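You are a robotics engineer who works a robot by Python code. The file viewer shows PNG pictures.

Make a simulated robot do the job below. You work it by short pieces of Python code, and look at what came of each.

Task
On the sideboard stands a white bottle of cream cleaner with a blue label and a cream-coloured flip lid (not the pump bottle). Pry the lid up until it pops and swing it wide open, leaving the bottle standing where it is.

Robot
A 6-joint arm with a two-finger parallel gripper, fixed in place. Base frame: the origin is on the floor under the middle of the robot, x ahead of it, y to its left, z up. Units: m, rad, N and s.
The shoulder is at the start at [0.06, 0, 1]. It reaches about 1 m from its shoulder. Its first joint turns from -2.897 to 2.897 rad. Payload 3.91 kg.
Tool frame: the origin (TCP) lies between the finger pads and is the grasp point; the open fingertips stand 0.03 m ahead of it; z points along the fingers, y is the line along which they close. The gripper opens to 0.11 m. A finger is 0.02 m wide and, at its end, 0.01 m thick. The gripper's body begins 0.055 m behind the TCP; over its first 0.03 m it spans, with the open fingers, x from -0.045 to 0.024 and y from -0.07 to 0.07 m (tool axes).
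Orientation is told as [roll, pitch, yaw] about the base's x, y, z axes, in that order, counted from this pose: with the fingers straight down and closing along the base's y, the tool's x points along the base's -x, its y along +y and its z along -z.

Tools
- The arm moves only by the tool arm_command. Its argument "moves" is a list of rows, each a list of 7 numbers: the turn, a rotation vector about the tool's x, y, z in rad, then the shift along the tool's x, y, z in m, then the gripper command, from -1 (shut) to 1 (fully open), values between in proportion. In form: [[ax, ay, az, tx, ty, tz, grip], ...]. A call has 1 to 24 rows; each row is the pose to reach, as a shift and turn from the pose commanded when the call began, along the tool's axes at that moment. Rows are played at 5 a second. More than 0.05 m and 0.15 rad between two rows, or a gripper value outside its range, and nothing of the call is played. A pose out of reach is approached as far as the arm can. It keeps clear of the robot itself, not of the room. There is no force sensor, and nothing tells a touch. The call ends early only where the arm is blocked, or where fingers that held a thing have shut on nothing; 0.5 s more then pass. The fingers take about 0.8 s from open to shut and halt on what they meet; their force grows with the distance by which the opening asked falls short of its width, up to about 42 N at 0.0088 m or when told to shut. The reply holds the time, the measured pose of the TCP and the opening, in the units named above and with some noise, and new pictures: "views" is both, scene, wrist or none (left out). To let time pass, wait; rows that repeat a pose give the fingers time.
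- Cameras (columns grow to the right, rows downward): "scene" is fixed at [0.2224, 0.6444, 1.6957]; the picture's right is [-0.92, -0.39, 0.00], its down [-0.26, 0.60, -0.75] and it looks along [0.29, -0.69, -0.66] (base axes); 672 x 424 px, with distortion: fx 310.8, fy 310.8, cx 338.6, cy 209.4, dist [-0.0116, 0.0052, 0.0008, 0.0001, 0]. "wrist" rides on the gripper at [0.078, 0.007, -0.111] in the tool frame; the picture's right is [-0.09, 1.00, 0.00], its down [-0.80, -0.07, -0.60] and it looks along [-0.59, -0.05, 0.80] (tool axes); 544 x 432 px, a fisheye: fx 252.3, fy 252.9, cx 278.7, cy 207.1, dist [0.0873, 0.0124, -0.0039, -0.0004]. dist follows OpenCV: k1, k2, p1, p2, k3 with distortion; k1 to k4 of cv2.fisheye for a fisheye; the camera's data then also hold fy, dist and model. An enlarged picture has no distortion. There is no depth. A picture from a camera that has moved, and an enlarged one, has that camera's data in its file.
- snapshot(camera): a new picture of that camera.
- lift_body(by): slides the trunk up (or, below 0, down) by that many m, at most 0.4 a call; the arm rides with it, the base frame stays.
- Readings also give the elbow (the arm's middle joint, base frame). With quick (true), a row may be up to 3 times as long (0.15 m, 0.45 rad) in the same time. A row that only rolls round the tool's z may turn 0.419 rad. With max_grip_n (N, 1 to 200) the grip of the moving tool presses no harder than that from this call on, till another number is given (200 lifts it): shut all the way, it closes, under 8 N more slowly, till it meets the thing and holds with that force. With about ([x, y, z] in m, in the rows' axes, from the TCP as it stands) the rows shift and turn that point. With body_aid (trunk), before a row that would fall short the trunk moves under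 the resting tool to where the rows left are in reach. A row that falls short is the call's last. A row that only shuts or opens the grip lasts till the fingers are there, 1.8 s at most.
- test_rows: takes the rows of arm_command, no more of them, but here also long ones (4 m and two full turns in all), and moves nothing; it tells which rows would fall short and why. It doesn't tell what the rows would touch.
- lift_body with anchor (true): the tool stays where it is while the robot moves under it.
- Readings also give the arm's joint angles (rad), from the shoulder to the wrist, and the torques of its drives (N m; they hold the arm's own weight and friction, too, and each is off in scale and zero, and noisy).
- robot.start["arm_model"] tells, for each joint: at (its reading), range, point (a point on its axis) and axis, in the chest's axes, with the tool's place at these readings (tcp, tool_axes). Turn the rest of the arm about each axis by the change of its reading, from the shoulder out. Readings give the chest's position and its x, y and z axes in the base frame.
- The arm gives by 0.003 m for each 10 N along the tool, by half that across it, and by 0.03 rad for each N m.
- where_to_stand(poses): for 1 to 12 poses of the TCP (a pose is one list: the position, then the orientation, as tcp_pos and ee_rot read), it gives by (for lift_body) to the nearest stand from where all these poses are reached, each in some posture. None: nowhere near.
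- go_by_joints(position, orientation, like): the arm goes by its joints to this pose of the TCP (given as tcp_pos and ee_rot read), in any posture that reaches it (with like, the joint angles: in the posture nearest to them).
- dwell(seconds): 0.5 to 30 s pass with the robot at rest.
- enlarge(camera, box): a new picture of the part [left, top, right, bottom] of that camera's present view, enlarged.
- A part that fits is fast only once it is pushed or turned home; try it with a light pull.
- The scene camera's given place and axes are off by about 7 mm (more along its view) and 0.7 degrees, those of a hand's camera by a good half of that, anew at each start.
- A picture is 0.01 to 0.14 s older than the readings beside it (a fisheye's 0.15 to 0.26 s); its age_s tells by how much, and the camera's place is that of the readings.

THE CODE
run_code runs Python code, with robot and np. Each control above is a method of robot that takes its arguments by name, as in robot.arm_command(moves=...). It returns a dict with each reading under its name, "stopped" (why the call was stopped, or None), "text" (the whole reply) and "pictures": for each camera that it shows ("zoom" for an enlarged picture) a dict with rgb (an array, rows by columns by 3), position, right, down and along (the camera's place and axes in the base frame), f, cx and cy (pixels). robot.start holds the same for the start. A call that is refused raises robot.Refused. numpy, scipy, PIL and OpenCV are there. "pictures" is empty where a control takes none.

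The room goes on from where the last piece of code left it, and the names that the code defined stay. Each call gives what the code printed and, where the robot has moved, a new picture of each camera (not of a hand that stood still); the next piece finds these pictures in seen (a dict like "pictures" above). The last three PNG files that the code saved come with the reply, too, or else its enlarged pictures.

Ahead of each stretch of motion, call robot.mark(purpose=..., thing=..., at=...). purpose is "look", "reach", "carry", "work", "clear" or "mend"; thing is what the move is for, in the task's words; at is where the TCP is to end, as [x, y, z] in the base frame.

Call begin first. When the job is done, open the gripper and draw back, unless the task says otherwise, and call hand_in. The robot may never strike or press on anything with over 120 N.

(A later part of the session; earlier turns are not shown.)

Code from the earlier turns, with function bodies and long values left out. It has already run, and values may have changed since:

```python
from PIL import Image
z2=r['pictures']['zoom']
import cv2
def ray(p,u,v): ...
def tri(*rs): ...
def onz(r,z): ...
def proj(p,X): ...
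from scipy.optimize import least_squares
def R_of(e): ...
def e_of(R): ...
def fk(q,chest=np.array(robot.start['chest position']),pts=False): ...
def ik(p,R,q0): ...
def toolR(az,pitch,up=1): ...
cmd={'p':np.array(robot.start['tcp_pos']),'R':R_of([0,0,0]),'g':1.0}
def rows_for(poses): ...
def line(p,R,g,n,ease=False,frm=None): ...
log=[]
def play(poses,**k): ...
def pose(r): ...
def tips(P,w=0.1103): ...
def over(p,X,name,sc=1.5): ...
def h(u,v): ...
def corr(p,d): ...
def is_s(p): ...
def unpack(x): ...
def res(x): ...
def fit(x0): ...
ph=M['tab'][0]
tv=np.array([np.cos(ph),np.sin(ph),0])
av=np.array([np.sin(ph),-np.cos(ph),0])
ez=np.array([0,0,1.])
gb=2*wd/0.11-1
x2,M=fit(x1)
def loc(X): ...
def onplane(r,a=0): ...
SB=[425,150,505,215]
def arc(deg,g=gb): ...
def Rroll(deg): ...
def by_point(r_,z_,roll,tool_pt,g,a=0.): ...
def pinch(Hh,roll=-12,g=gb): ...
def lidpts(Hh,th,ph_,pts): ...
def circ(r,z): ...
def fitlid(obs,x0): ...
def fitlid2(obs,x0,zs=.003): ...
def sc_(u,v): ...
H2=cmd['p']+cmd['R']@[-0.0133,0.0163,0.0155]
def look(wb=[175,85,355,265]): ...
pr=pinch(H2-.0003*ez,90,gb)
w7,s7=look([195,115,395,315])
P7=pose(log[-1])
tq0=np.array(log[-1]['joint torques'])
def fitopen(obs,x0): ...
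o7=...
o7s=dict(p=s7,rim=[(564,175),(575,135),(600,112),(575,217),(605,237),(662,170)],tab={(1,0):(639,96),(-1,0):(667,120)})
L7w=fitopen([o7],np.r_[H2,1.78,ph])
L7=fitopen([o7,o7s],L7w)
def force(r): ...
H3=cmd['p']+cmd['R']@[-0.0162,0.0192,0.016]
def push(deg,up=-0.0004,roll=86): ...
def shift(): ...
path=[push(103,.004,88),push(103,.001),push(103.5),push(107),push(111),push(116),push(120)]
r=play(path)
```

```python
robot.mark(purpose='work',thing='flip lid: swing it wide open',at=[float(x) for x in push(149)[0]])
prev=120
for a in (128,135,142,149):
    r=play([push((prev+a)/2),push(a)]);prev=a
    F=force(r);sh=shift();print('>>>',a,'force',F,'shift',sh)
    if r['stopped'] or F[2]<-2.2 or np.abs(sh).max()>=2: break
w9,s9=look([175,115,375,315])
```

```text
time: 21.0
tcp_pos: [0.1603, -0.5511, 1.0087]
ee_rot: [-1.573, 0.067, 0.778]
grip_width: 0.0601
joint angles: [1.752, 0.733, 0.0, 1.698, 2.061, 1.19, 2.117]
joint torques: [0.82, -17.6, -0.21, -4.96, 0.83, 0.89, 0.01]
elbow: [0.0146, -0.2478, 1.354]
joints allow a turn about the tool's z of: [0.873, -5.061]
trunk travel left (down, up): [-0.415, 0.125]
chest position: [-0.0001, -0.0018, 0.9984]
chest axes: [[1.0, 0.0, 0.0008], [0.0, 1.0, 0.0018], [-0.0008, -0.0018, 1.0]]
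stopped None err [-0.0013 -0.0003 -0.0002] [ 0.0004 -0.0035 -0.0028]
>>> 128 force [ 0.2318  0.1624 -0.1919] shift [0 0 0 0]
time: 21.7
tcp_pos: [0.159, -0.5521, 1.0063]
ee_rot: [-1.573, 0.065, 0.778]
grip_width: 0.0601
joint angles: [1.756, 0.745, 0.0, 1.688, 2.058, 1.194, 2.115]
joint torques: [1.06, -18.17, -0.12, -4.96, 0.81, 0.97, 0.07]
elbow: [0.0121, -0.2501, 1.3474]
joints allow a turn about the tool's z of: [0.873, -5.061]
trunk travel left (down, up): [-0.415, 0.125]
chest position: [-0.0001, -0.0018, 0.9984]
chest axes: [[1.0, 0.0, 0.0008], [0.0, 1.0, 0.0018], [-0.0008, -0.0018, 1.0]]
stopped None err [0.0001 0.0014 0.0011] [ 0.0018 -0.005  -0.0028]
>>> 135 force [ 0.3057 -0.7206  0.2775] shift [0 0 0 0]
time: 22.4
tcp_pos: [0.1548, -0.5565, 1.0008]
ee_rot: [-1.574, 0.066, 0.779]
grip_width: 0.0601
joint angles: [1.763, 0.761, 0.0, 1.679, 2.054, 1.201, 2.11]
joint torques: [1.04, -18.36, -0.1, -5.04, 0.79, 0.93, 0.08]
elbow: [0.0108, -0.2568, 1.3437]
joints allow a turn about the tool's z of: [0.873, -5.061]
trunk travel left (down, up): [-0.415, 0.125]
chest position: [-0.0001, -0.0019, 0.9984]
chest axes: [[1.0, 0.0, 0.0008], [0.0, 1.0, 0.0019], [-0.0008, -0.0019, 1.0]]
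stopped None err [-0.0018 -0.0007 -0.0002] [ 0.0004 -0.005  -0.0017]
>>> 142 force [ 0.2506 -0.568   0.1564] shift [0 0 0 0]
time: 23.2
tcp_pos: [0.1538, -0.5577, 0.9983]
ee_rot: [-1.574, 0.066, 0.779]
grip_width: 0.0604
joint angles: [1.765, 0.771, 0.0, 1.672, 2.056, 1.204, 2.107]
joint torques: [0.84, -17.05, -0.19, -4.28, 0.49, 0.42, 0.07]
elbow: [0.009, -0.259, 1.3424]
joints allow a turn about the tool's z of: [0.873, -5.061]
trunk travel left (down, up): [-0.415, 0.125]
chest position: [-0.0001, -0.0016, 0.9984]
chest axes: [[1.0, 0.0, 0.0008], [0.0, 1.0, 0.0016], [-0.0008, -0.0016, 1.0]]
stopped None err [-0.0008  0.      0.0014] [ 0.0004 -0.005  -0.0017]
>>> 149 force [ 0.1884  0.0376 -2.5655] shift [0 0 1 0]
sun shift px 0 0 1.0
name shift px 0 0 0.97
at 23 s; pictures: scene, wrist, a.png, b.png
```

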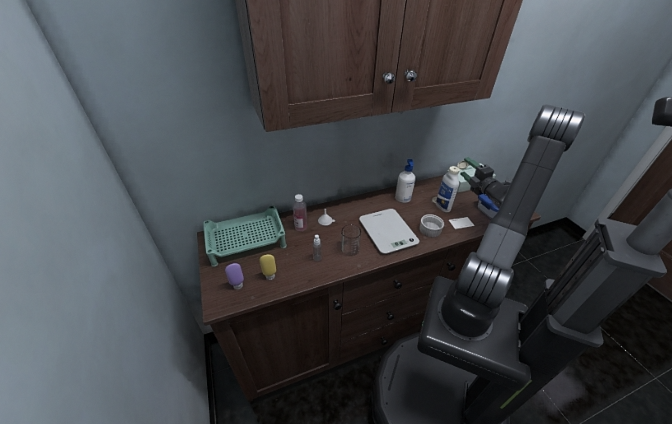

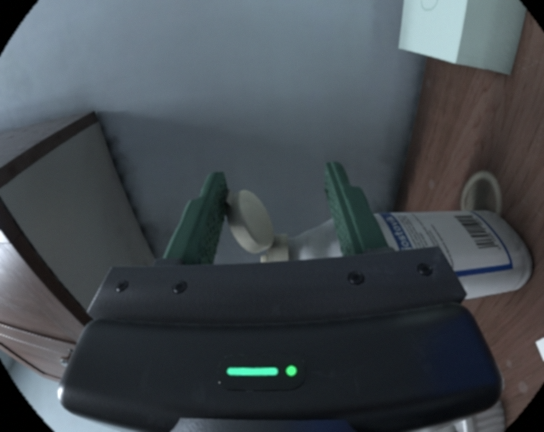

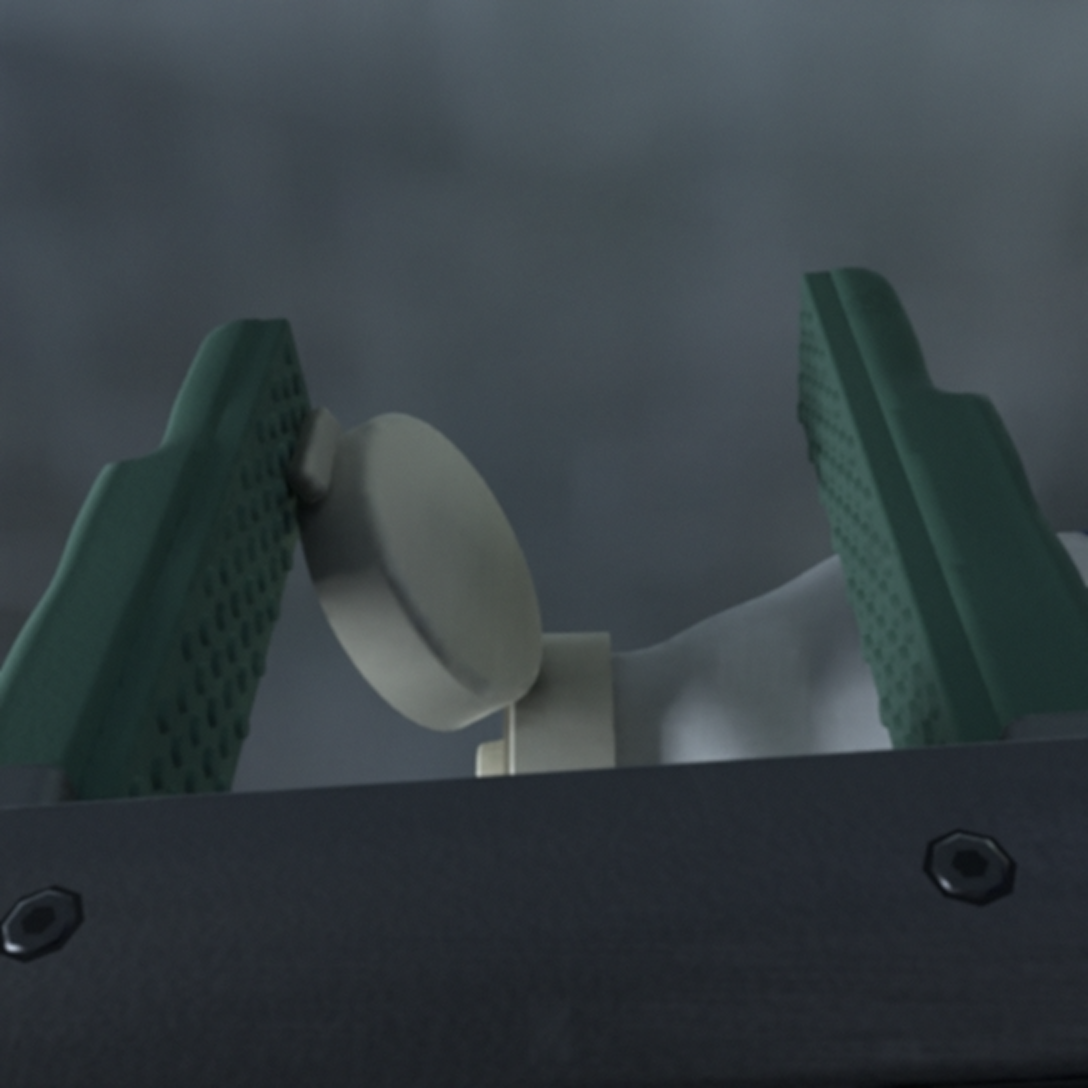

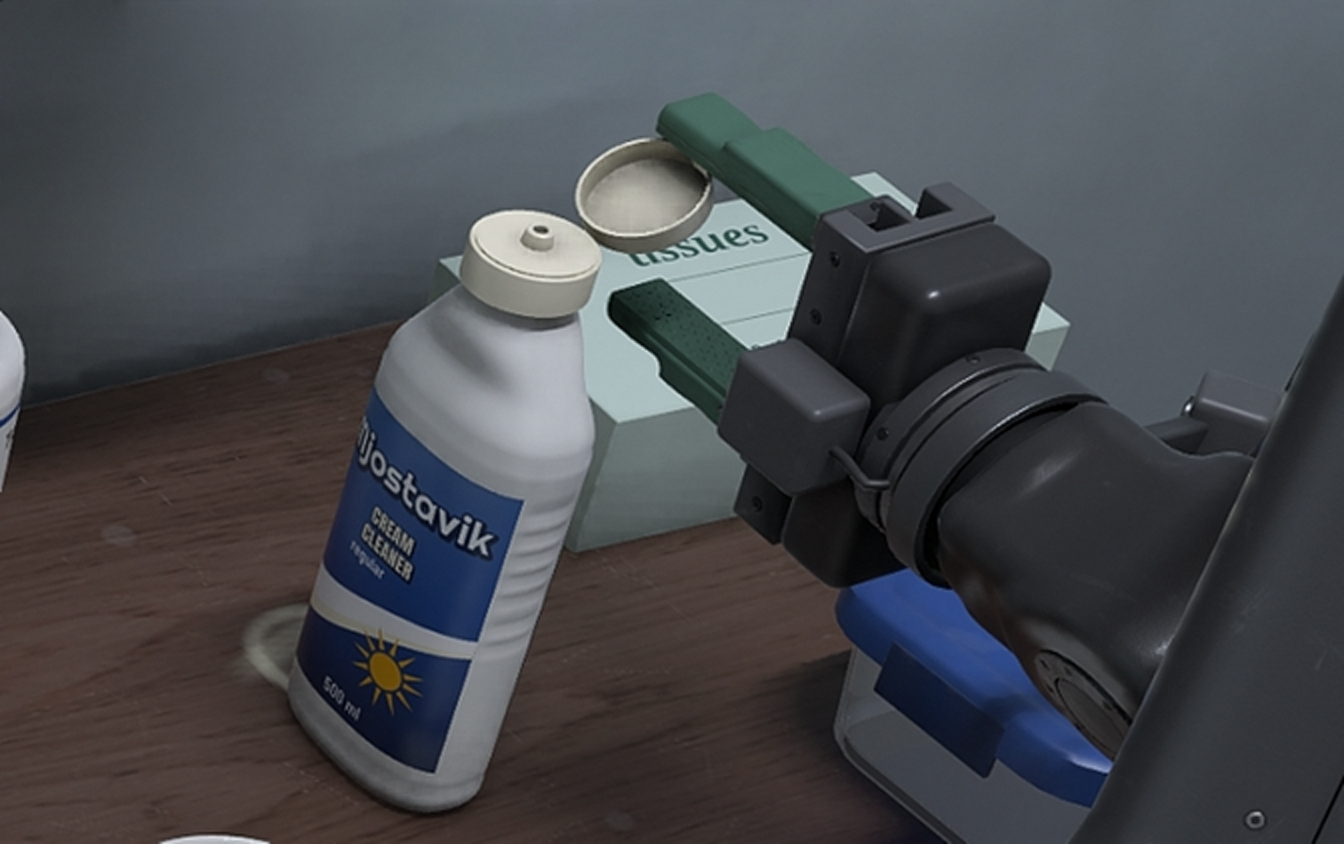

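```python
p0=cmd['p'].copy();R=cmd['R'].copy()
path=[(p0+up*ez-back*av+fw*tv,R,g) for up,back,fw,g in [(.002,0,.001,gb),(.005,0,.001,.4),(.008,.005,0,.8),(.011,.017,0,1),(.014,.037,0,1),(.018,.062,0,1),(.024,.087,0,1),(.030,.107,0,1),(.034,.118,0,1),(.035,.122,0,1)]]
robot.mark(purpose='clear',thing='cream cleaner bottle',at=[float(x) for x in path[-1][0]])
r=play(path)
print('shift',shift())
wA=robot.enlarge(camera='wrist',box=[200,70,400,270])['pictures']['zoom']
sA=robot.enlarge(camera='scene',box=SB)['pictures']['zoom']
sB=robot.enlarge(camera='scene',box=[350,130,560,270])['pictures']['zoom']
over(wA,None,'a.png',2);over(sA,None,'b.png',2);Image.fromarray(np.vstack([z2['rgb'],sB['rgb']])).save('c.png')
```

```text
time: 25.7
tcp_pos: [0.0681, -0.4701, 1.0329]
ee_rot: [-1.569, 0.066, 0.779]
grip_width: 0.11
joint angles: [2.016, 0.606, 0.0, 1.836, 1.841, 1.351, 2.171]
joint torques: [0.53, -14.61, -0.01, -4.78, 0.88, 0.86, -0.03]
elbow: [-0.0291, -0.1856, 1.382]
joints allow a turn about the tool's z of: [0.698, -5.061]
trunk travel left (down, up): [-0.415, 0.125]
chest position: [-0.0003, -0.0014, 0.9984]
chest axes: [[1.0, 0.0, 0.001], [0.0, 1.0, 0.0014], [-0.001, -0.0014, 1.0]]
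stopped None err [-0.0006  0.001   0.001 ] [ 0.004  -0.0015 -0.0021]
shift [0 0 0 0]
at 26 s; pictures: scene, wrist, a.png, b.png, c.png
```

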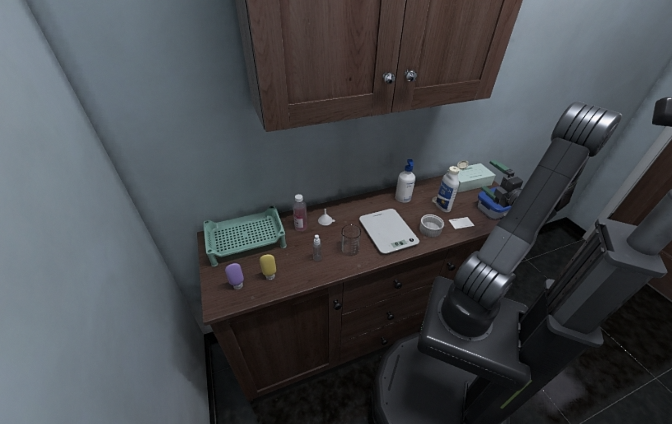

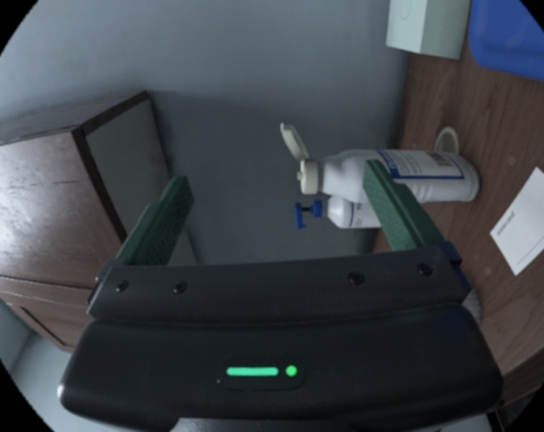

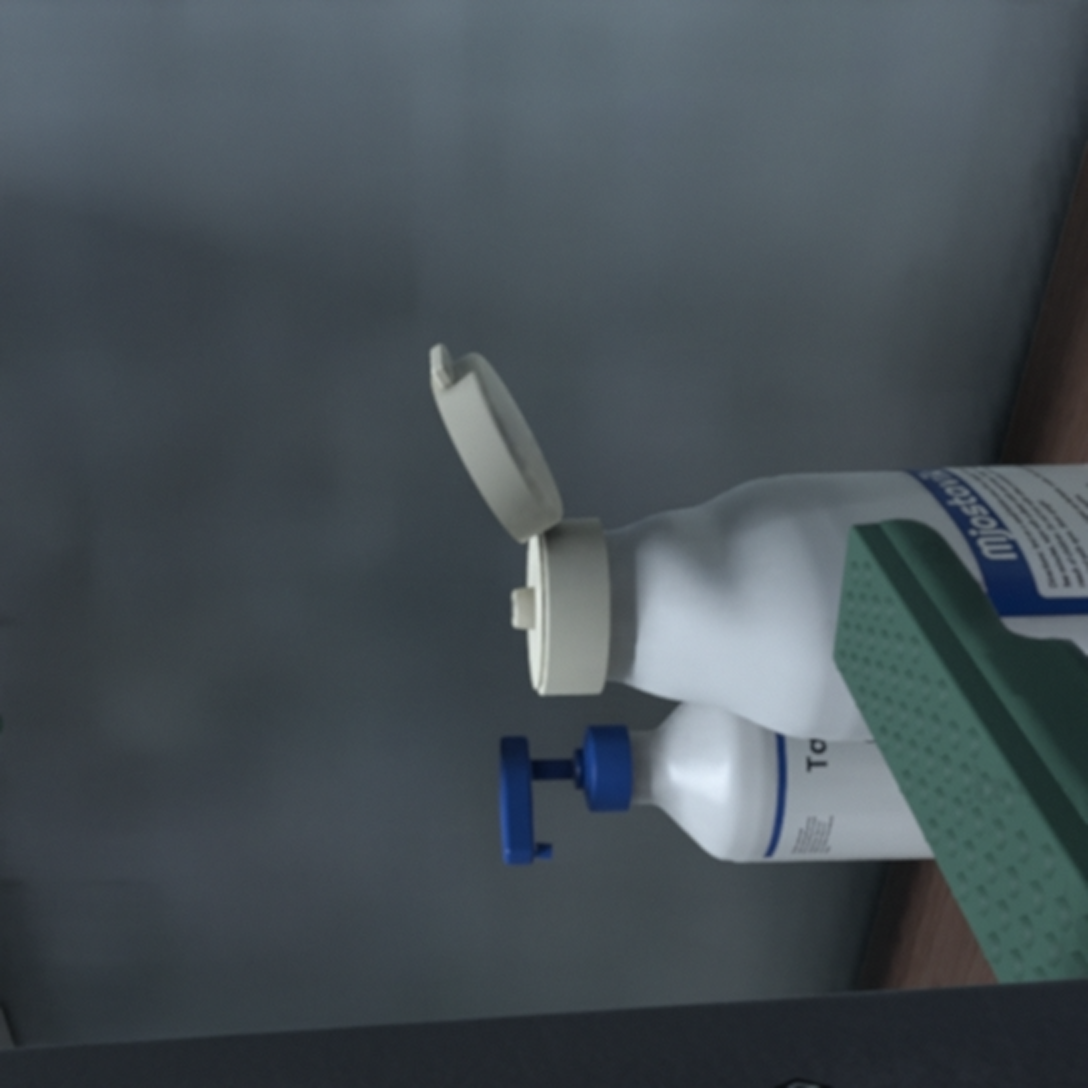

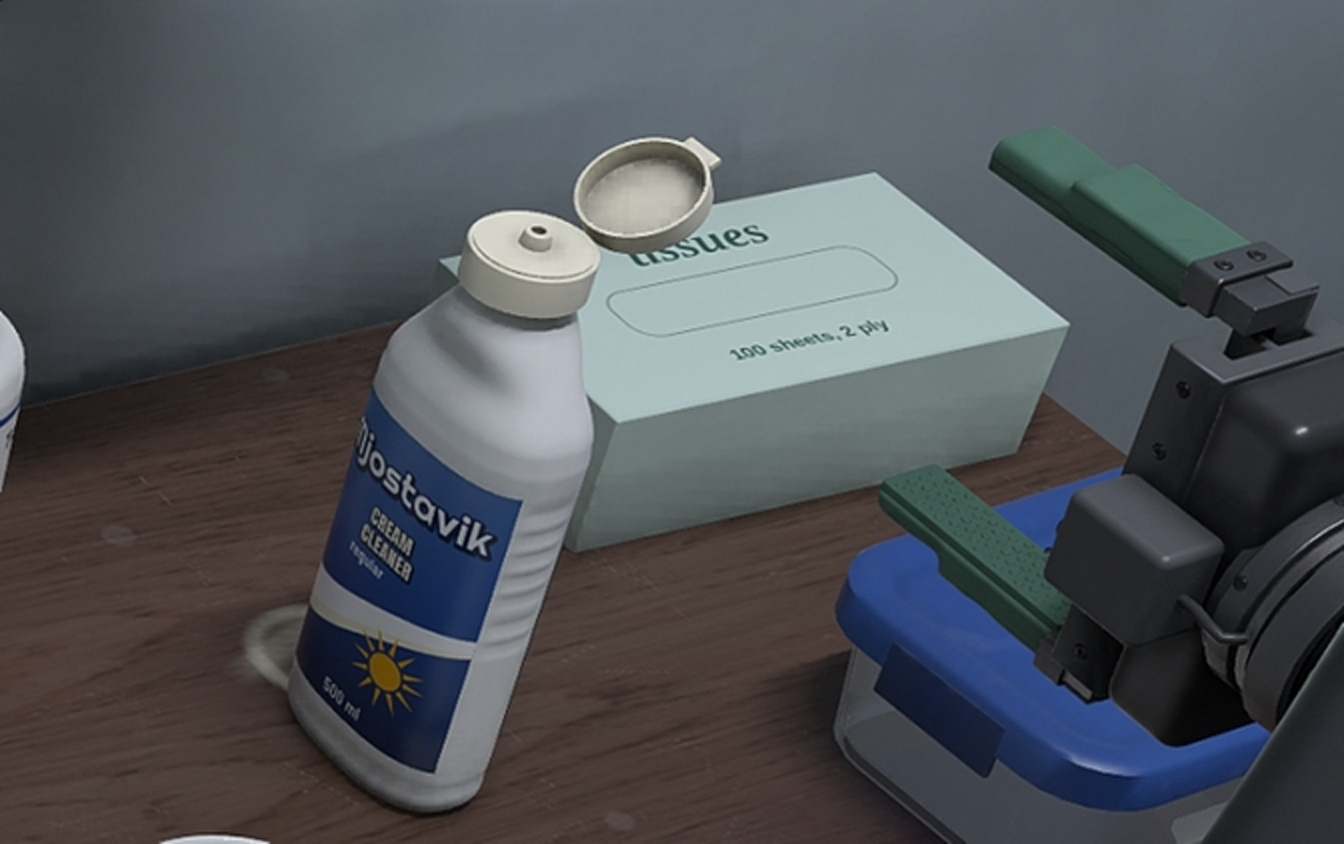

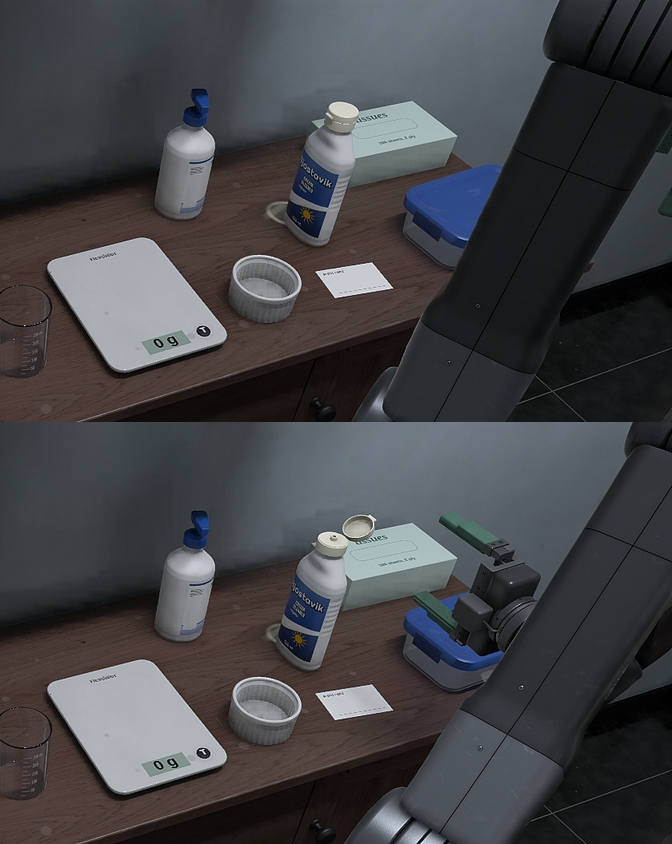

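Request:
hand_in()

```text
Handed in.
```

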